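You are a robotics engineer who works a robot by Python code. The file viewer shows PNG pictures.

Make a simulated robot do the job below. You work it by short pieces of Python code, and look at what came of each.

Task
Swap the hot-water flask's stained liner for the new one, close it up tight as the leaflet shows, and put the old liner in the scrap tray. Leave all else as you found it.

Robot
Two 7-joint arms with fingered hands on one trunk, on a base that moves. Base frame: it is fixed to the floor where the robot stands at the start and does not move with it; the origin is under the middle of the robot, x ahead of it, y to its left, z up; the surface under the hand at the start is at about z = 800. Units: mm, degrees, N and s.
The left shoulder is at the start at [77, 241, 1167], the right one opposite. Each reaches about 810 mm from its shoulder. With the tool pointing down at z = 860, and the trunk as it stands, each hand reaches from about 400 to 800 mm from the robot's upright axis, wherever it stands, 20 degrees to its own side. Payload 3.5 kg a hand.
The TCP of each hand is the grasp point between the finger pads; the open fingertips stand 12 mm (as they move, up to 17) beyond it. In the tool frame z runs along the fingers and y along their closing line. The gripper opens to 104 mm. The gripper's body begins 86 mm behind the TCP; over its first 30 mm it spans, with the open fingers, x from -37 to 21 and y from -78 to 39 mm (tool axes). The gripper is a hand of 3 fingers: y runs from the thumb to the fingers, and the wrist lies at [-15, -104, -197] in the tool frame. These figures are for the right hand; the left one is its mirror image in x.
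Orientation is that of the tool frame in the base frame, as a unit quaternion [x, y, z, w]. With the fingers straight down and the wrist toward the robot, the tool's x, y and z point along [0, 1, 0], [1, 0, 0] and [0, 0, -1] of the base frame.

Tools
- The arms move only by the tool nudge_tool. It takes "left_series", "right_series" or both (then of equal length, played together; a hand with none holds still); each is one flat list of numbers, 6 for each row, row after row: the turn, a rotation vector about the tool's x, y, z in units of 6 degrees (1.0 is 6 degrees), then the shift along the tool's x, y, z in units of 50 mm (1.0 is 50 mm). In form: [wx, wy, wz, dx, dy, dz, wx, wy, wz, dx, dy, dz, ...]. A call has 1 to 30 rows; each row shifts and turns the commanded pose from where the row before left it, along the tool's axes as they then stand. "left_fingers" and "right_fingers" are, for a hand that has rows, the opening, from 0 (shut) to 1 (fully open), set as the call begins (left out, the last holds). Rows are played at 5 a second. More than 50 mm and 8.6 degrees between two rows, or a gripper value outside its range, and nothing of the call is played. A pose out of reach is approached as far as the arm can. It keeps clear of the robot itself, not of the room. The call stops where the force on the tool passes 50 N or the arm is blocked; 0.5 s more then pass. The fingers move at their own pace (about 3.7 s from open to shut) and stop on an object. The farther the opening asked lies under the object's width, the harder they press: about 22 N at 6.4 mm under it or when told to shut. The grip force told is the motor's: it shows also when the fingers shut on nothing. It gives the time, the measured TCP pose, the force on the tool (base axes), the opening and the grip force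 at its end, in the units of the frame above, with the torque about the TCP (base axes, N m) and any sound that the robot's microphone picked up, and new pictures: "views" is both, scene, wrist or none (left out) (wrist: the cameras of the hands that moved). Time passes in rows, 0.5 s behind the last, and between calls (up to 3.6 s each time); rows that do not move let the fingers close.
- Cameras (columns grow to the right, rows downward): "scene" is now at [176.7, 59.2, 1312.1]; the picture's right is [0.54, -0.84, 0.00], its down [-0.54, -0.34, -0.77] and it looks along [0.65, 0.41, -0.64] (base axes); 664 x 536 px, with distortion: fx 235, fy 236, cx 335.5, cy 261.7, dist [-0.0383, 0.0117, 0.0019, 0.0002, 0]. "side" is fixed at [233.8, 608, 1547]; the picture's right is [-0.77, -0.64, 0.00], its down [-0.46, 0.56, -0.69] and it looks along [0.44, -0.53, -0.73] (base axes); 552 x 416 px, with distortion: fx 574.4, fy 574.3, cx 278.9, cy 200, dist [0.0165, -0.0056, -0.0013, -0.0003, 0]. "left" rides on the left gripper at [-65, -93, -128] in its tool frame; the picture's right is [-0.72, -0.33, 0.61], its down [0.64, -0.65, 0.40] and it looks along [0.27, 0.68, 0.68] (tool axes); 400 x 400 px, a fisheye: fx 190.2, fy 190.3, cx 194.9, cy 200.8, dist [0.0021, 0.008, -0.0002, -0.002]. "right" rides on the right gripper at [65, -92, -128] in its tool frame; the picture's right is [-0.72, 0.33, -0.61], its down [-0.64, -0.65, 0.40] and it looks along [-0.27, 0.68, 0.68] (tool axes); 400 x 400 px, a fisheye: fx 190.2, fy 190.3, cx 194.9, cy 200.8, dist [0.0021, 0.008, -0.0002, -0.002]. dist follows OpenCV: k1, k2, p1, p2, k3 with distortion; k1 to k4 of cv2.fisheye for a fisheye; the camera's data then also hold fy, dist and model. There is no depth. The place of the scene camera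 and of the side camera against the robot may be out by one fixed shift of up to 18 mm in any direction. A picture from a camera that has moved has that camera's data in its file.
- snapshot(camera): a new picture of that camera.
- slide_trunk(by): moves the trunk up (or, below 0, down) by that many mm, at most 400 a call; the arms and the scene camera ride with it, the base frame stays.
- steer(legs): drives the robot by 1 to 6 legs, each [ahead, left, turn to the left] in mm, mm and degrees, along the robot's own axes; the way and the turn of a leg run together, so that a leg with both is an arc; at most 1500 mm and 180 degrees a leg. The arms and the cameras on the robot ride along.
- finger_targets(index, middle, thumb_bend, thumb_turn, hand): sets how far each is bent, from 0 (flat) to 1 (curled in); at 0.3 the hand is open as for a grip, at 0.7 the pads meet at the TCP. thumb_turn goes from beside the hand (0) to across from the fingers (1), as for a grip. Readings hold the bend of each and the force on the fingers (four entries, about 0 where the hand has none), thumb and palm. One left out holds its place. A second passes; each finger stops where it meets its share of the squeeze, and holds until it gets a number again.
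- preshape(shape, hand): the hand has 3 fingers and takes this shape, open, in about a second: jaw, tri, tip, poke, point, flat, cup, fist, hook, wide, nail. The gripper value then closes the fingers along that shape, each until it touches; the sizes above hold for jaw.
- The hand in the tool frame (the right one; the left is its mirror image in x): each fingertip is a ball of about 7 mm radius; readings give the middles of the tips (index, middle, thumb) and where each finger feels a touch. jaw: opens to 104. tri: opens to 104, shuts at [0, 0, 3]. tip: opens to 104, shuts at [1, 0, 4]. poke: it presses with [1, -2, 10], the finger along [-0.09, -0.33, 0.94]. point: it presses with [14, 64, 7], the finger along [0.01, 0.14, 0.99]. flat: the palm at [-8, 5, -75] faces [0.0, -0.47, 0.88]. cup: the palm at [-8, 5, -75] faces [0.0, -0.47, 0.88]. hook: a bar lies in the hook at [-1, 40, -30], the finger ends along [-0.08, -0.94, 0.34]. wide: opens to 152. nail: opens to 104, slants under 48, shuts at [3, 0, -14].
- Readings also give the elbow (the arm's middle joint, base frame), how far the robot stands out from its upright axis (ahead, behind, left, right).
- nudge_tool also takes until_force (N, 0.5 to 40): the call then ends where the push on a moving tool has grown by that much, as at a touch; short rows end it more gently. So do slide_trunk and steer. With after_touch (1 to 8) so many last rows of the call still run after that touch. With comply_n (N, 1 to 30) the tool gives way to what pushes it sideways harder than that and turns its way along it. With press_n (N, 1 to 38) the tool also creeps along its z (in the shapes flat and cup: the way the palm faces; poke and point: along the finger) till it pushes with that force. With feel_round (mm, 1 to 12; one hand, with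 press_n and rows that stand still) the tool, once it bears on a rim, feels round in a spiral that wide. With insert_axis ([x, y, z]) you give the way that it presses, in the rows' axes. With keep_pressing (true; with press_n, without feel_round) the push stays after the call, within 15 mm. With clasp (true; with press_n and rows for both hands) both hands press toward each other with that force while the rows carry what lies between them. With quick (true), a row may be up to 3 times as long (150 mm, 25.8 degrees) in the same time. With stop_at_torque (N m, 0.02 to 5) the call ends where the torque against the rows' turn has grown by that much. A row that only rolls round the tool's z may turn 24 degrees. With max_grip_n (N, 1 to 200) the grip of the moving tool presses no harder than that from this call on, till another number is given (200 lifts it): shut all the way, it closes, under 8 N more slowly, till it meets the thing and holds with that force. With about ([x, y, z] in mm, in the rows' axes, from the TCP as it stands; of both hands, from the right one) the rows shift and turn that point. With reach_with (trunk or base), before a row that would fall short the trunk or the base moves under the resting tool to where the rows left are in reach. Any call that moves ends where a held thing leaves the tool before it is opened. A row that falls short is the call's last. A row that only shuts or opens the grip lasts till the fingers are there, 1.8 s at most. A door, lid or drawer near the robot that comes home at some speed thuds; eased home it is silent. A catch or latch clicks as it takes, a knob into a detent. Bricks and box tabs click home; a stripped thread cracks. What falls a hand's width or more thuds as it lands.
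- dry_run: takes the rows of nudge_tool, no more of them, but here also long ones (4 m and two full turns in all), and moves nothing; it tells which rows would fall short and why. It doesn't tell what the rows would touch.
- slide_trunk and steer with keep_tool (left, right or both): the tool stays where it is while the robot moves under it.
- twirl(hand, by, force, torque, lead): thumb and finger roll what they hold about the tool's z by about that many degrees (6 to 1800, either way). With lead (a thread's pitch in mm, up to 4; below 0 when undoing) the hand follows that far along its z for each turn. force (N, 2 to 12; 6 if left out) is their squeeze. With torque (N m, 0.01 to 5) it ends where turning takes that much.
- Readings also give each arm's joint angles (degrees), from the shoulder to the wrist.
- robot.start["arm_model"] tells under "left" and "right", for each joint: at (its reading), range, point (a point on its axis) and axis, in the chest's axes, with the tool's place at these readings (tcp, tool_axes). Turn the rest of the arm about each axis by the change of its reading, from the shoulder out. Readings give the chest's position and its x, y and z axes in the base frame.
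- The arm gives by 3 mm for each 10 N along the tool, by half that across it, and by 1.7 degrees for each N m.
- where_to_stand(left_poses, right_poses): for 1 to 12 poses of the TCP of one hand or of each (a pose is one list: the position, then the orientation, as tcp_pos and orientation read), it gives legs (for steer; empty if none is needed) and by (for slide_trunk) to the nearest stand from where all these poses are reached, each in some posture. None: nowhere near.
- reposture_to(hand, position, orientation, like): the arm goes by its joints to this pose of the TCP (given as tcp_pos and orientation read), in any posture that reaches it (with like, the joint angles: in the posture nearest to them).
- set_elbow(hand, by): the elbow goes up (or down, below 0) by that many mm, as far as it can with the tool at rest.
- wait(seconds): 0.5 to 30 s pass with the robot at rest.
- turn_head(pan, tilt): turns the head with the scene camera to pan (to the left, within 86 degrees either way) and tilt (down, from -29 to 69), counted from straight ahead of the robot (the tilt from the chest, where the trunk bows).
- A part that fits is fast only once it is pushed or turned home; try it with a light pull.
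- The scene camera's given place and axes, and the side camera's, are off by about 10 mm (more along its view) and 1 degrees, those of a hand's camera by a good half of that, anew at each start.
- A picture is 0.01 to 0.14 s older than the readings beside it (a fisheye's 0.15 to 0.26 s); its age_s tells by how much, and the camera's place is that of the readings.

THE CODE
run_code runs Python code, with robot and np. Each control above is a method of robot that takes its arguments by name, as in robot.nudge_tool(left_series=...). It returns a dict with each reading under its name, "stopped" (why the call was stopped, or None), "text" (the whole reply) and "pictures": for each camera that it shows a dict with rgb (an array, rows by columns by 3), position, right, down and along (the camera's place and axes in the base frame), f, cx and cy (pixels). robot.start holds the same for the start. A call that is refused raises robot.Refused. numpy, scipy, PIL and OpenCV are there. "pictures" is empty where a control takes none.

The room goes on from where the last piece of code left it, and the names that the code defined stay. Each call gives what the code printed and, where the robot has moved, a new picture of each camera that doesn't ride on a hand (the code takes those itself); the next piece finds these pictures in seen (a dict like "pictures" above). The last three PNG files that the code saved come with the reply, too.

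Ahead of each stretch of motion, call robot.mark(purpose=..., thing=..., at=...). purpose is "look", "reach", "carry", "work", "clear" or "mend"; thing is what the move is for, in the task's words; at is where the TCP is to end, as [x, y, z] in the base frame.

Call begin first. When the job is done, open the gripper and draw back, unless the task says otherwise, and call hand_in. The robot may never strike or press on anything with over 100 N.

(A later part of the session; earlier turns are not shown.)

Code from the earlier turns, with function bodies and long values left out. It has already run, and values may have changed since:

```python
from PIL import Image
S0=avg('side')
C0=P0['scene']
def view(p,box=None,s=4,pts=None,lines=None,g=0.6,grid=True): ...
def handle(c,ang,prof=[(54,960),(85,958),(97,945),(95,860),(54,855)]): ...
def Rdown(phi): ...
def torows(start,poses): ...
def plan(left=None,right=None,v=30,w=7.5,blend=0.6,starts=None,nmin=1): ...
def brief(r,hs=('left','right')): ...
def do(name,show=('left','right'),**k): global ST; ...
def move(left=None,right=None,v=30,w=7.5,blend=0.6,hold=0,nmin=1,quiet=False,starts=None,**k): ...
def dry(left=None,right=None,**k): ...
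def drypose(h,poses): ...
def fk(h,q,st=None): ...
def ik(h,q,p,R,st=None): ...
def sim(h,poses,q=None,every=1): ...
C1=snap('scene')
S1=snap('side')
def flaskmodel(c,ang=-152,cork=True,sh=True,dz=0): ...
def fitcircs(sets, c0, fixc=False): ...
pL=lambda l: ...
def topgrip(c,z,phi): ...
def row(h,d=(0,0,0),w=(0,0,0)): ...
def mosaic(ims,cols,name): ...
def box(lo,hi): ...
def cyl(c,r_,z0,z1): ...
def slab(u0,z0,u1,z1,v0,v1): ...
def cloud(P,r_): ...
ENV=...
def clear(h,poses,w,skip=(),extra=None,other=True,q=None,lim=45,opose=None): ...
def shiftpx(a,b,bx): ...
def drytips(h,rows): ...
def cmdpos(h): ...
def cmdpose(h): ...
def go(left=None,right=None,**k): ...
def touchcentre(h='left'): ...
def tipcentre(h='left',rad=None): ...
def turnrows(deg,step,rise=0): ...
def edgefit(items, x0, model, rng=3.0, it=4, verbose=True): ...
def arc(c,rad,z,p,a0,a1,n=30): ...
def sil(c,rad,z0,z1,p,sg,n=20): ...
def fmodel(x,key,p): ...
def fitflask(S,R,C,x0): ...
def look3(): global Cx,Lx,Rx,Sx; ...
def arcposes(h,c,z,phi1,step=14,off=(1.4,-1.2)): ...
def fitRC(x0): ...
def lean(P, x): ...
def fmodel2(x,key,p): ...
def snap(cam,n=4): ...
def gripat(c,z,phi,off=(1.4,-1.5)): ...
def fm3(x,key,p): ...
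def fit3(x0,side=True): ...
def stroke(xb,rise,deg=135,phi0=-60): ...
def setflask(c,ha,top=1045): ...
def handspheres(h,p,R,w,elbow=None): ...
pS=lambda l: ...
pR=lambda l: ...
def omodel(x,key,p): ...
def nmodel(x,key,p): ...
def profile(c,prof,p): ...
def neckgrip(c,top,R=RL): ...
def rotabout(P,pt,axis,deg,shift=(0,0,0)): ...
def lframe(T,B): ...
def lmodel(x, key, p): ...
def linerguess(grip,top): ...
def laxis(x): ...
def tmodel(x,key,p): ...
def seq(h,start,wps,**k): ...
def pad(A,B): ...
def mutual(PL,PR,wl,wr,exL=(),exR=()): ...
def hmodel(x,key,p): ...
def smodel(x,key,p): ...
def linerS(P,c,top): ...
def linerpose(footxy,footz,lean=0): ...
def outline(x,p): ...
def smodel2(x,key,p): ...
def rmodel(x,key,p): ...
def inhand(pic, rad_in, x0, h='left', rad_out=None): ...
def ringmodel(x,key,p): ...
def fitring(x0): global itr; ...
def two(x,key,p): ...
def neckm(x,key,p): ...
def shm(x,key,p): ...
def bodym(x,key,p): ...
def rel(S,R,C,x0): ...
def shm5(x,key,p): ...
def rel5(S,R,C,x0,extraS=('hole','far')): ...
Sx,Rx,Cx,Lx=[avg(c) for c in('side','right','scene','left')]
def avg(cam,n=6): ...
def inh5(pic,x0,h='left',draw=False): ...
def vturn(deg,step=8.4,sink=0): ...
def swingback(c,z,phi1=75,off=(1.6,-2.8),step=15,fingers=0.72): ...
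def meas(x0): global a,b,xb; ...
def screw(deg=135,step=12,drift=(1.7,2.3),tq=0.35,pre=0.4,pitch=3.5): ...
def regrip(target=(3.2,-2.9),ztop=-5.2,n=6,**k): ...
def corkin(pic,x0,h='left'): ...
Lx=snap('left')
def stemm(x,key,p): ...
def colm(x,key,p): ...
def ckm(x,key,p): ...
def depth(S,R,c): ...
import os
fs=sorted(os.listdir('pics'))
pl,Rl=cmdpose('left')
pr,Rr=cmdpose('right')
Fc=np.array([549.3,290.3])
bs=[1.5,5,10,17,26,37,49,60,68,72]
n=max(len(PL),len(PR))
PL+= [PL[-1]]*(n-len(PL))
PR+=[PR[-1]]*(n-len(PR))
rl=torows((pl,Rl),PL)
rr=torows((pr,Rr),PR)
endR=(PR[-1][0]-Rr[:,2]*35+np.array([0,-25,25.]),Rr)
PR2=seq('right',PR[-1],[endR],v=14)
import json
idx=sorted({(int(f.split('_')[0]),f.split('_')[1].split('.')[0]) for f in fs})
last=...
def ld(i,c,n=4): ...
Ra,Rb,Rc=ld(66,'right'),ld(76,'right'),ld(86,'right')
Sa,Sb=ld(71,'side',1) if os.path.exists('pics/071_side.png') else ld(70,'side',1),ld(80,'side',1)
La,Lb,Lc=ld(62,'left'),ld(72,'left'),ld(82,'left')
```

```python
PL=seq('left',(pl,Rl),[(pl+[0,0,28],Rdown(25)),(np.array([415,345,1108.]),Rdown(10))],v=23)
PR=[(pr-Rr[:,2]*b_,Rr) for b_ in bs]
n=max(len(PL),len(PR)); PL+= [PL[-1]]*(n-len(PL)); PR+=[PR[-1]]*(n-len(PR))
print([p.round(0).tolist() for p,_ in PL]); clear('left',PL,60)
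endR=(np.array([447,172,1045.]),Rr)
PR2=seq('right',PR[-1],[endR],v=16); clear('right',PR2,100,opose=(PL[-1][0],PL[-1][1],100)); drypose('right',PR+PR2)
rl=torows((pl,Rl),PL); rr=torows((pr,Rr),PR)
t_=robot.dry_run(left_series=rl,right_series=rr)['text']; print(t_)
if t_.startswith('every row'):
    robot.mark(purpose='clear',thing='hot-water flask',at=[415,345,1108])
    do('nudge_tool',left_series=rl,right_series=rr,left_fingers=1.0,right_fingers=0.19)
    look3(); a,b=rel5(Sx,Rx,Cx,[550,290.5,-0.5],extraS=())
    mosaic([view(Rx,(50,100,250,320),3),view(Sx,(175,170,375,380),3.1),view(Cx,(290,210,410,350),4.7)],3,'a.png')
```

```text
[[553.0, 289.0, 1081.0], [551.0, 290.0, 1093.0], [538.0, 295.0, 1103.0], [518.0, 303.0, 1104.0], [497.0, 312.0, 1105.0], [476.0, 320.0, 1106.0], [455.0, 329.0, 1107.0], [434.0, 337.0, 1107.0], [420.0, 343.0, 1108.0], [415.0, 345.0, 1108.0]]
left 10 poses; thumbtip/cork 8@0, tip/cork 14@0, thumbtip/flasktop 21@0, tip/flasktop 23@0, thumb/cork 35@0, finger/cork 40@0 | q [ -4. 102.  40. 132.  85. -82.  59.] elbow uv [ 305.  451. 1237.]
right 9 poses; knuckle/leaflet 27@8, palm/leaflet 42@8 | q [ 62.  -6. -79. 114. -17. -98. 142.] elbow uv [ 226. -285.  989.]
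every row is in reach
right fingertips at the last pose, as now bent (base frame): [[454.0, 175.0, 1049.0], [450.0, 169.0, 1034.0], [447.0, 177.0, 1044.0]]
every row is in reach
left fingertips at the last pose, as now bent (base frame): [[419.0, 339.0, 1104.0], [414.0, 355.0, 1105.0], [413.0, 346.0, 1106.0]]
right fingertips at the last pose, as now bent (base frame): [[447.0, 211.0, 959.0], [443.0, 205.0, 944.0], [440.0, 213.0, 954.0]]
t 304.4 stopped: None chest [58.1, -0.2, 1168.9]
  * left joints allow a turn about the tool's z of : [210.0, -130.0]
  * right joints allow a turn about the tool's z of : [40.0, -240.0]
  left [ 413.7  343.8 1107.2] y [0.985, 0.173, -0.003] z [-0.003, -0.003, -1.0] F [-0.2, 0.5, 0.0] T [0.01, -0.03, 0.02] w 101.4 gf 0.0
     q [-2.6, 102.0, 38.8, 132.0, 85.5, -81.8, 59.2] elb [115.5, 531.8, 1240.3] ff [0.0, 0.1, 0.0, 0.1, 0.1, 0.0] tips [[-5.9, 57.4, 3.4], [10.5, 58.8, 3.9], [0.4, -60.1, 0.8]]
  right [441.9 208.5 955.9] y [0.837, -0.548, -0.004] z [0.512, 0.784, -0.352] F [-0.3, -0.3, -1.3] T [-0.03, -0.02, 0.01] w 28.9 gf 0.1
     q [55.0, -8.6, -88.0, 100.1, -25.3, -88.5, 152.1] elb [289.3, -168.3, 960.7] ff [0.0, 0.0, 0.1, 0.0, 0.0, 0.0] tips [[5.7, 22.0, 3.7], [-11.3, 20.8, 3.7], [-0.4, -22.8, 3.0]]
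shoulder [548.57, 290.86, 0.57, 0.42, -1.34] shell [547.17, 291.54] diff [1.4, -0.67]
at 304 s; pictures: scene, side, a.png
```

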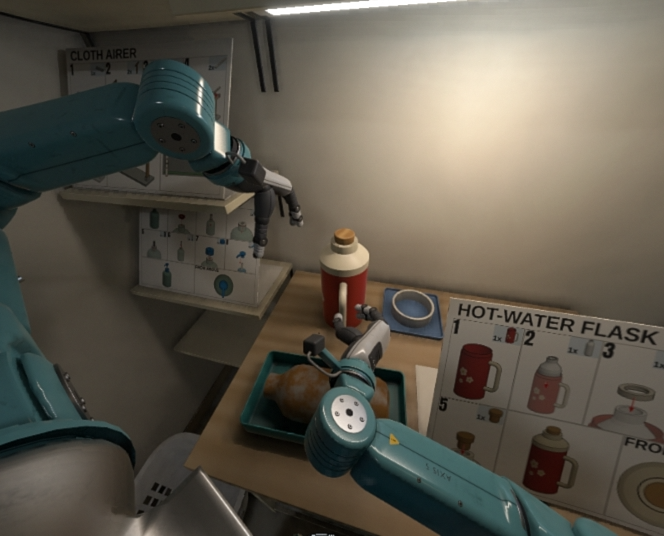

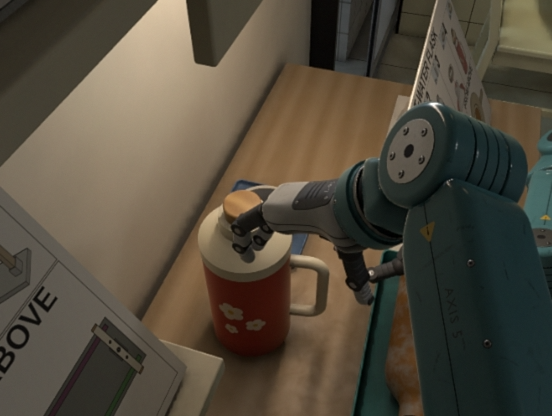

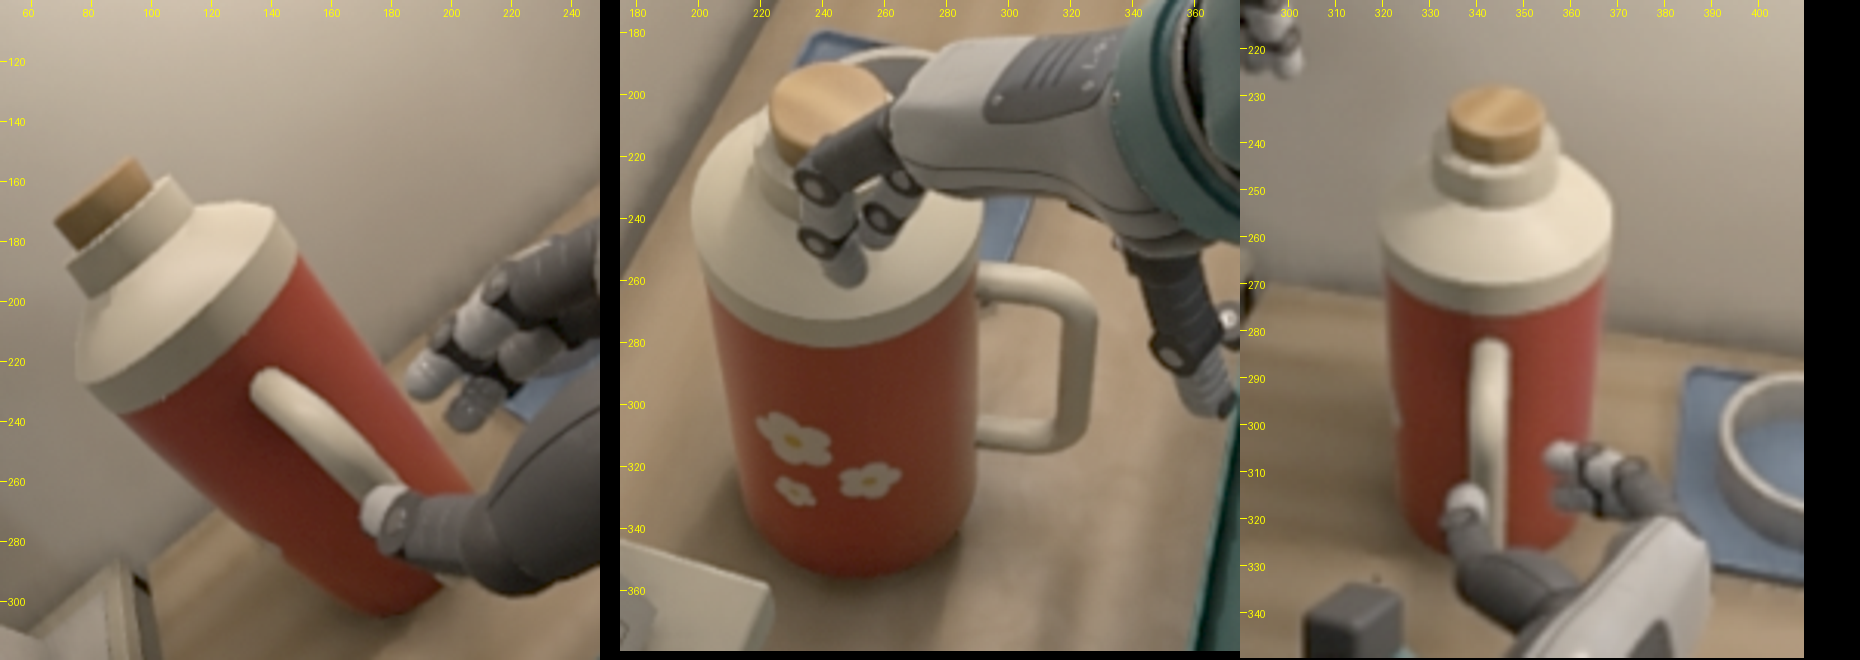

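```python
endR=(np.array([440,184,1055.]),Rr)
PR2=seq('right',cmdpose('right'),[endR],v=16); clear('right',PR2,92); drypose('right',PR2)
robot.mark(purpose='clear',thing='hot-water flask',at=[440,184,1055])
go(right=[endR],v=16,right_fingers=0.6)
look3()
print(np.round(C0['position'],0),np.round(C1['position'],0))
mosaic([view(C1,(180,200,500,480),2.9),view(Cx,(180,200,500,480),2.9)],2,'a.png')
mosaic([view(Lx,None,2.2),view(Rx,None,2.2)],2,'b.png')
mosaic([view(S0,None,1.7),view(Sx,None,1.7)],2,'c.png')
```

```text
right 9 poses; knuckle/leaflet 41@8 | q [ 62.  -9. -78. 113. -17. -99. 141.] elbow uv [ 231. -269.  993.]
every row is in reach
right fingertips at the last pose, as now bent (base frame): [[462.0, 176.0, 1058.0], [458.0, 172.0, 1042.0], [422.0, 198.0, 1053.0]]
t 306.4 stopped: None chest [58.0, -0.3, 1169.1]
  * right joints allow a turn about the tool's z of : [60.0, -260.0]
  right [ 440.5  184.5 1054.1] y [0.838, -0.545, -0.004] z [0.509, 0.786, -0.351] F [0.4, 0.2, -0.8] T [0.01, -0.02, -0.01] w 91.7 gf 0.1
     q [70.2, -8.0, -83.3, 112.7, -10.2, -101.5, 149.9] elb [338.0, -169.4, 1028.8] ff [0.0, 0.1, 0.1, 0.0, 0.0, 0.0] tips [[5.8, 53.1, 4.5], [-10.9, 51.8, 4.1], [-0.1, -53.9, 3.3]]
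[ 177.   59. 1312.] [ 177.   66. 1320.]
at 306 s; pictures: scene, side, a.png, b.png, c.png
```

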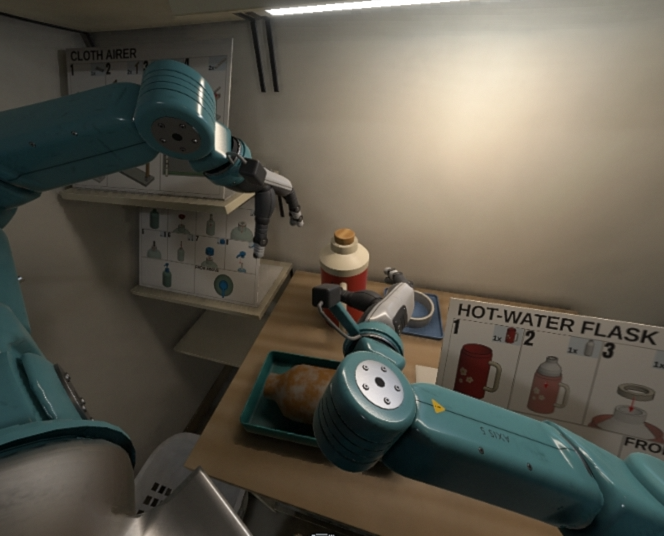

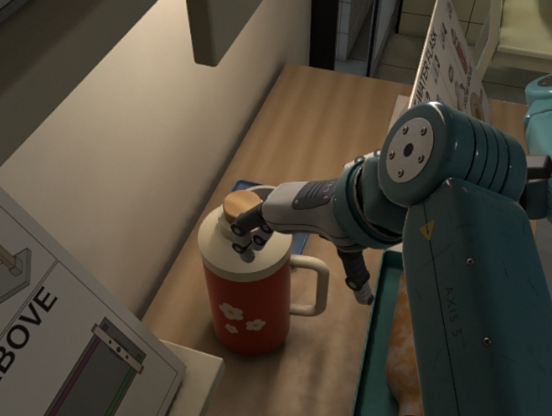

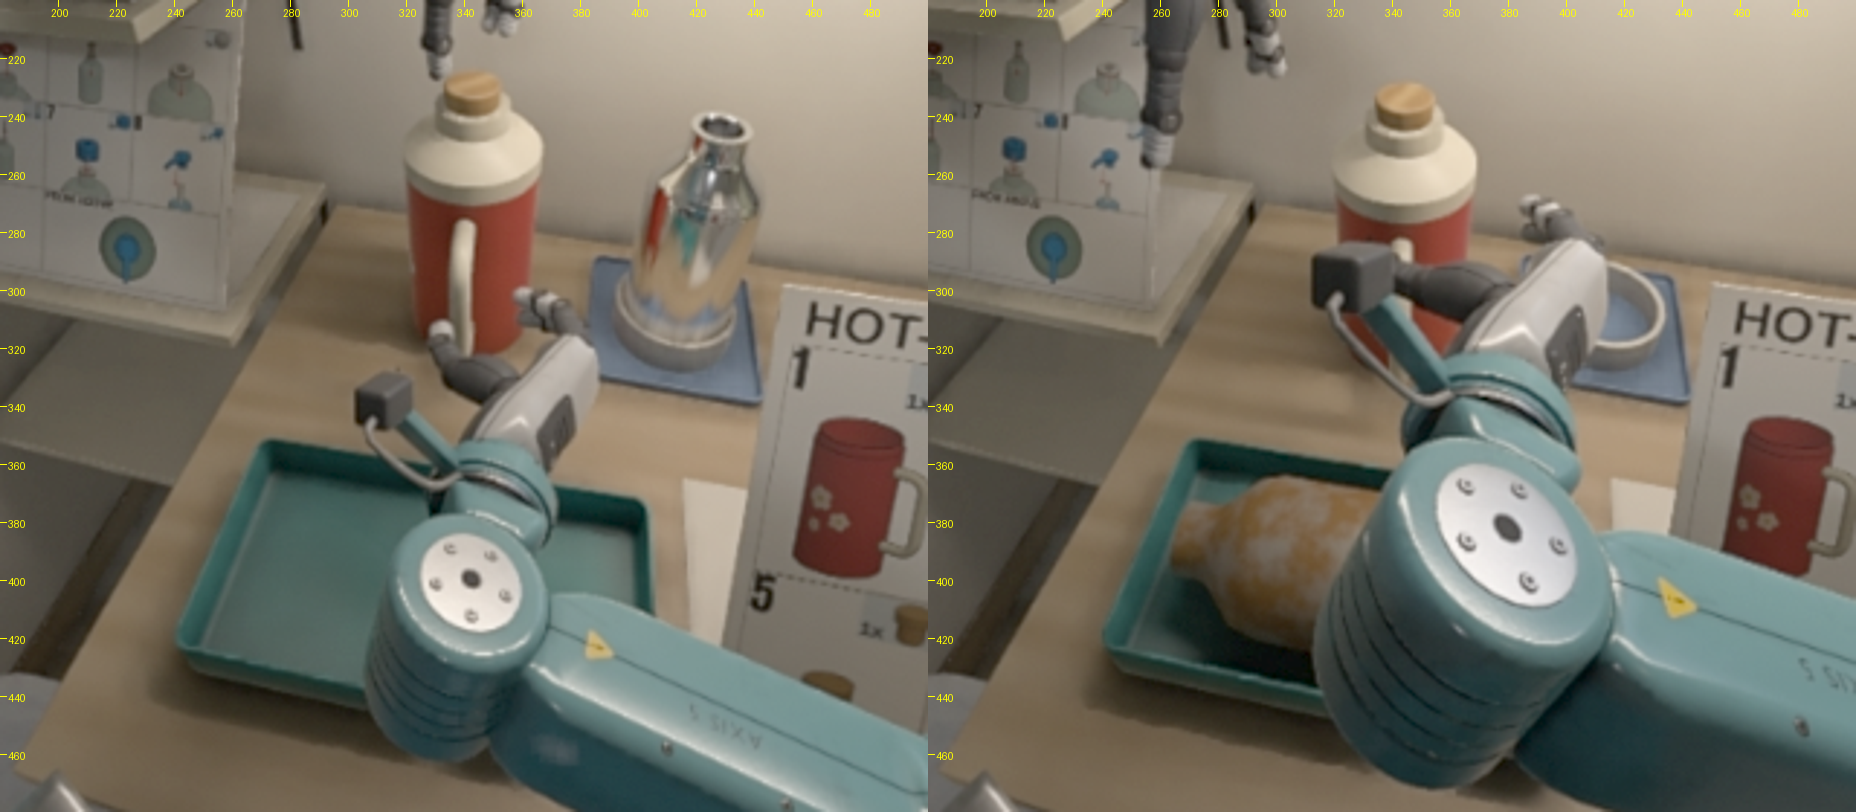

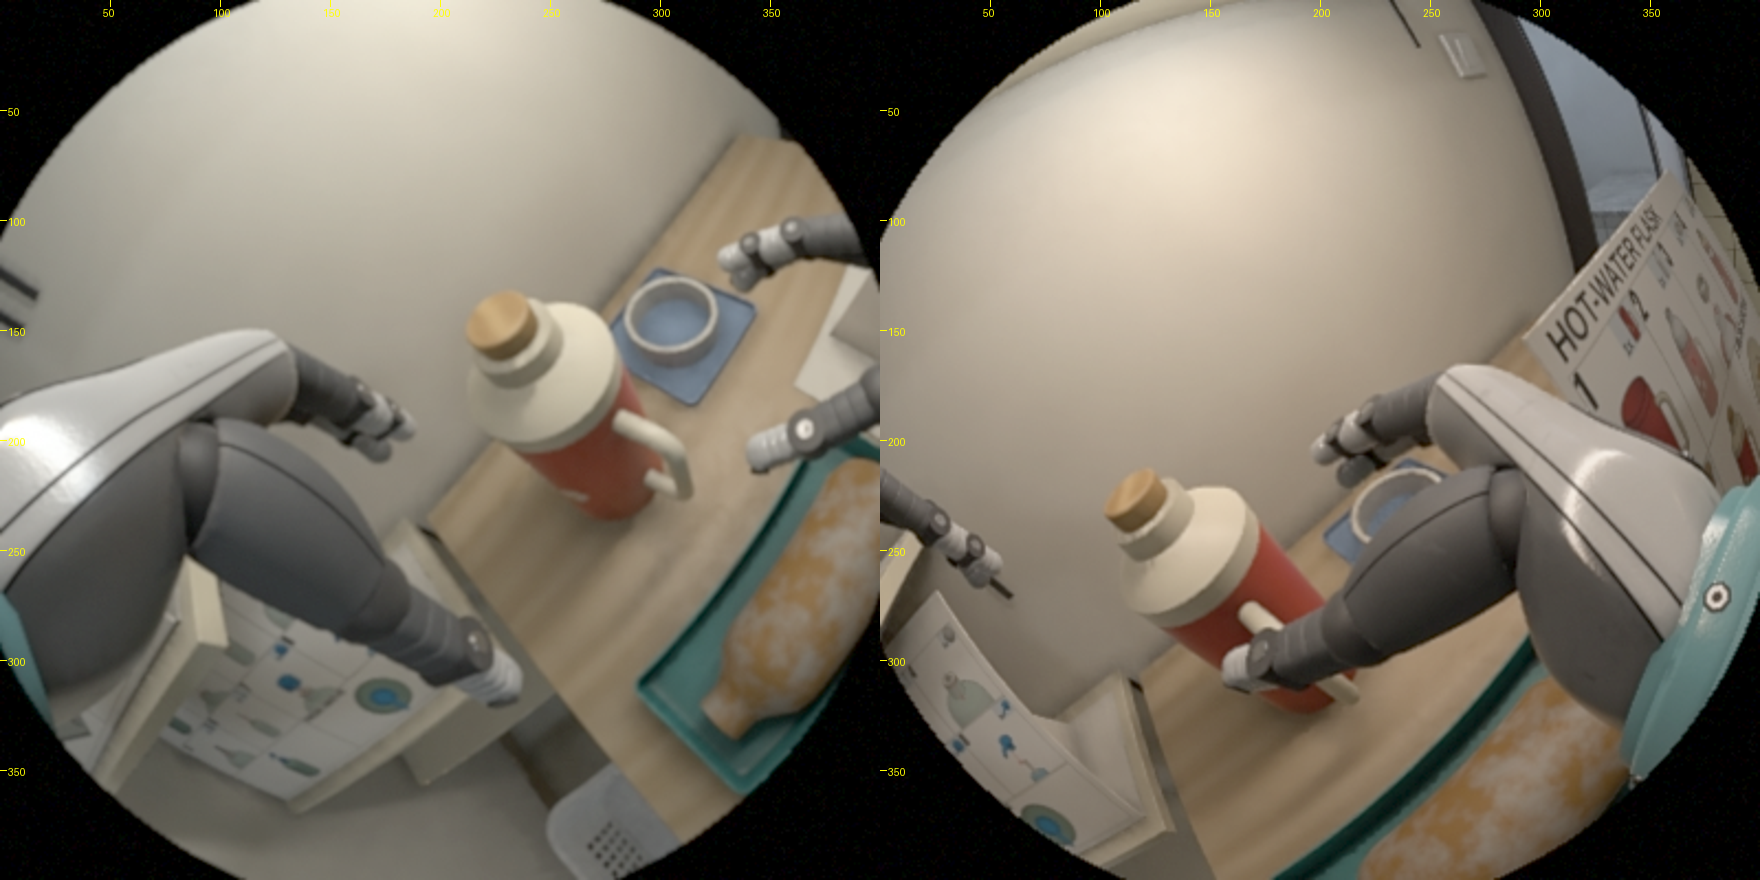

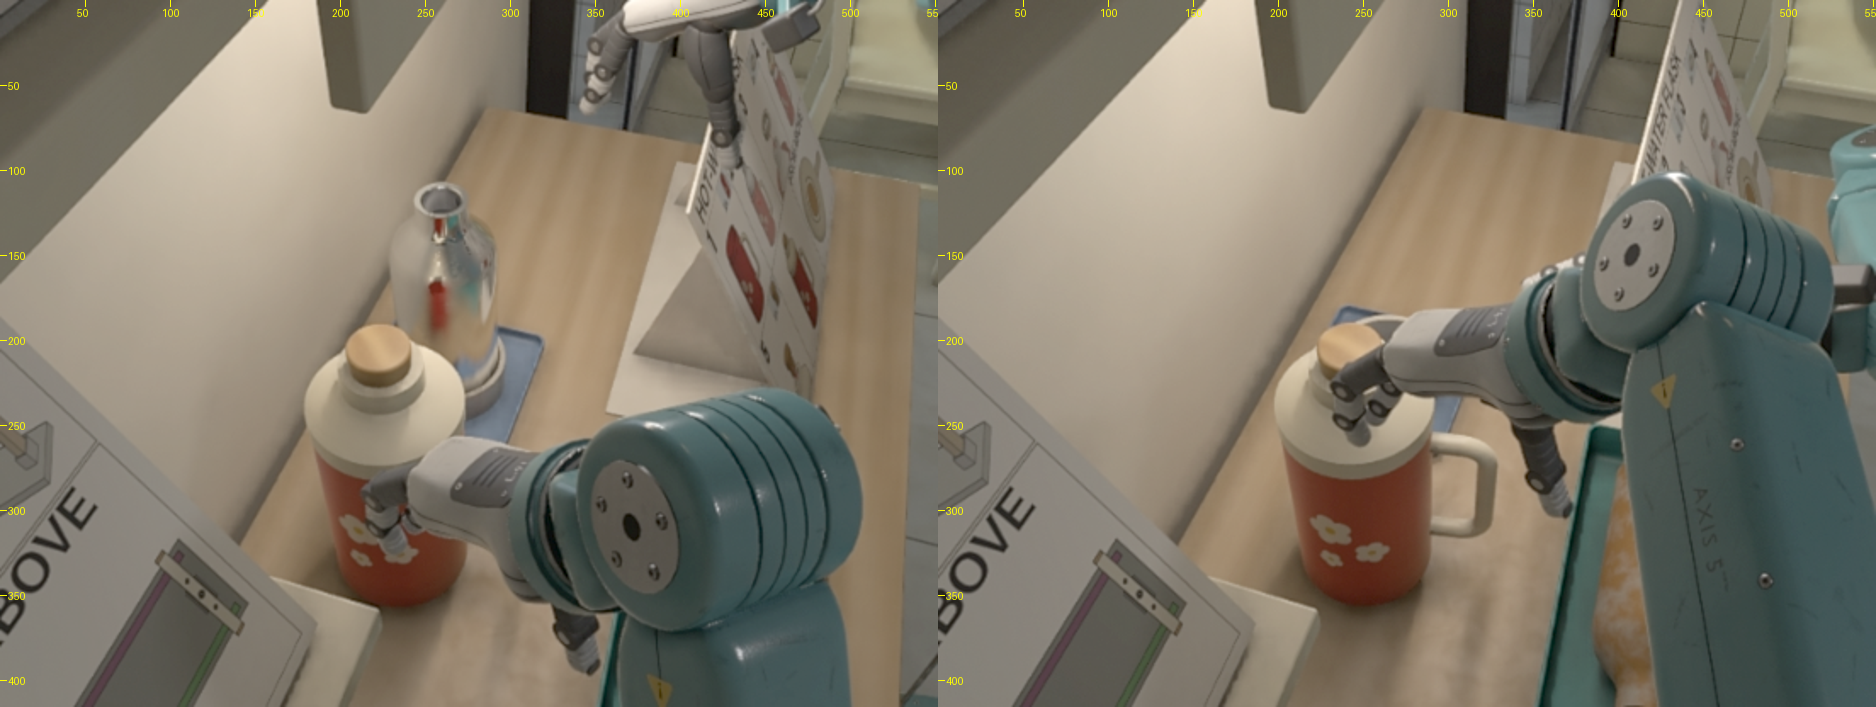

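Request:
hand_in()

```text
Handed in.
```

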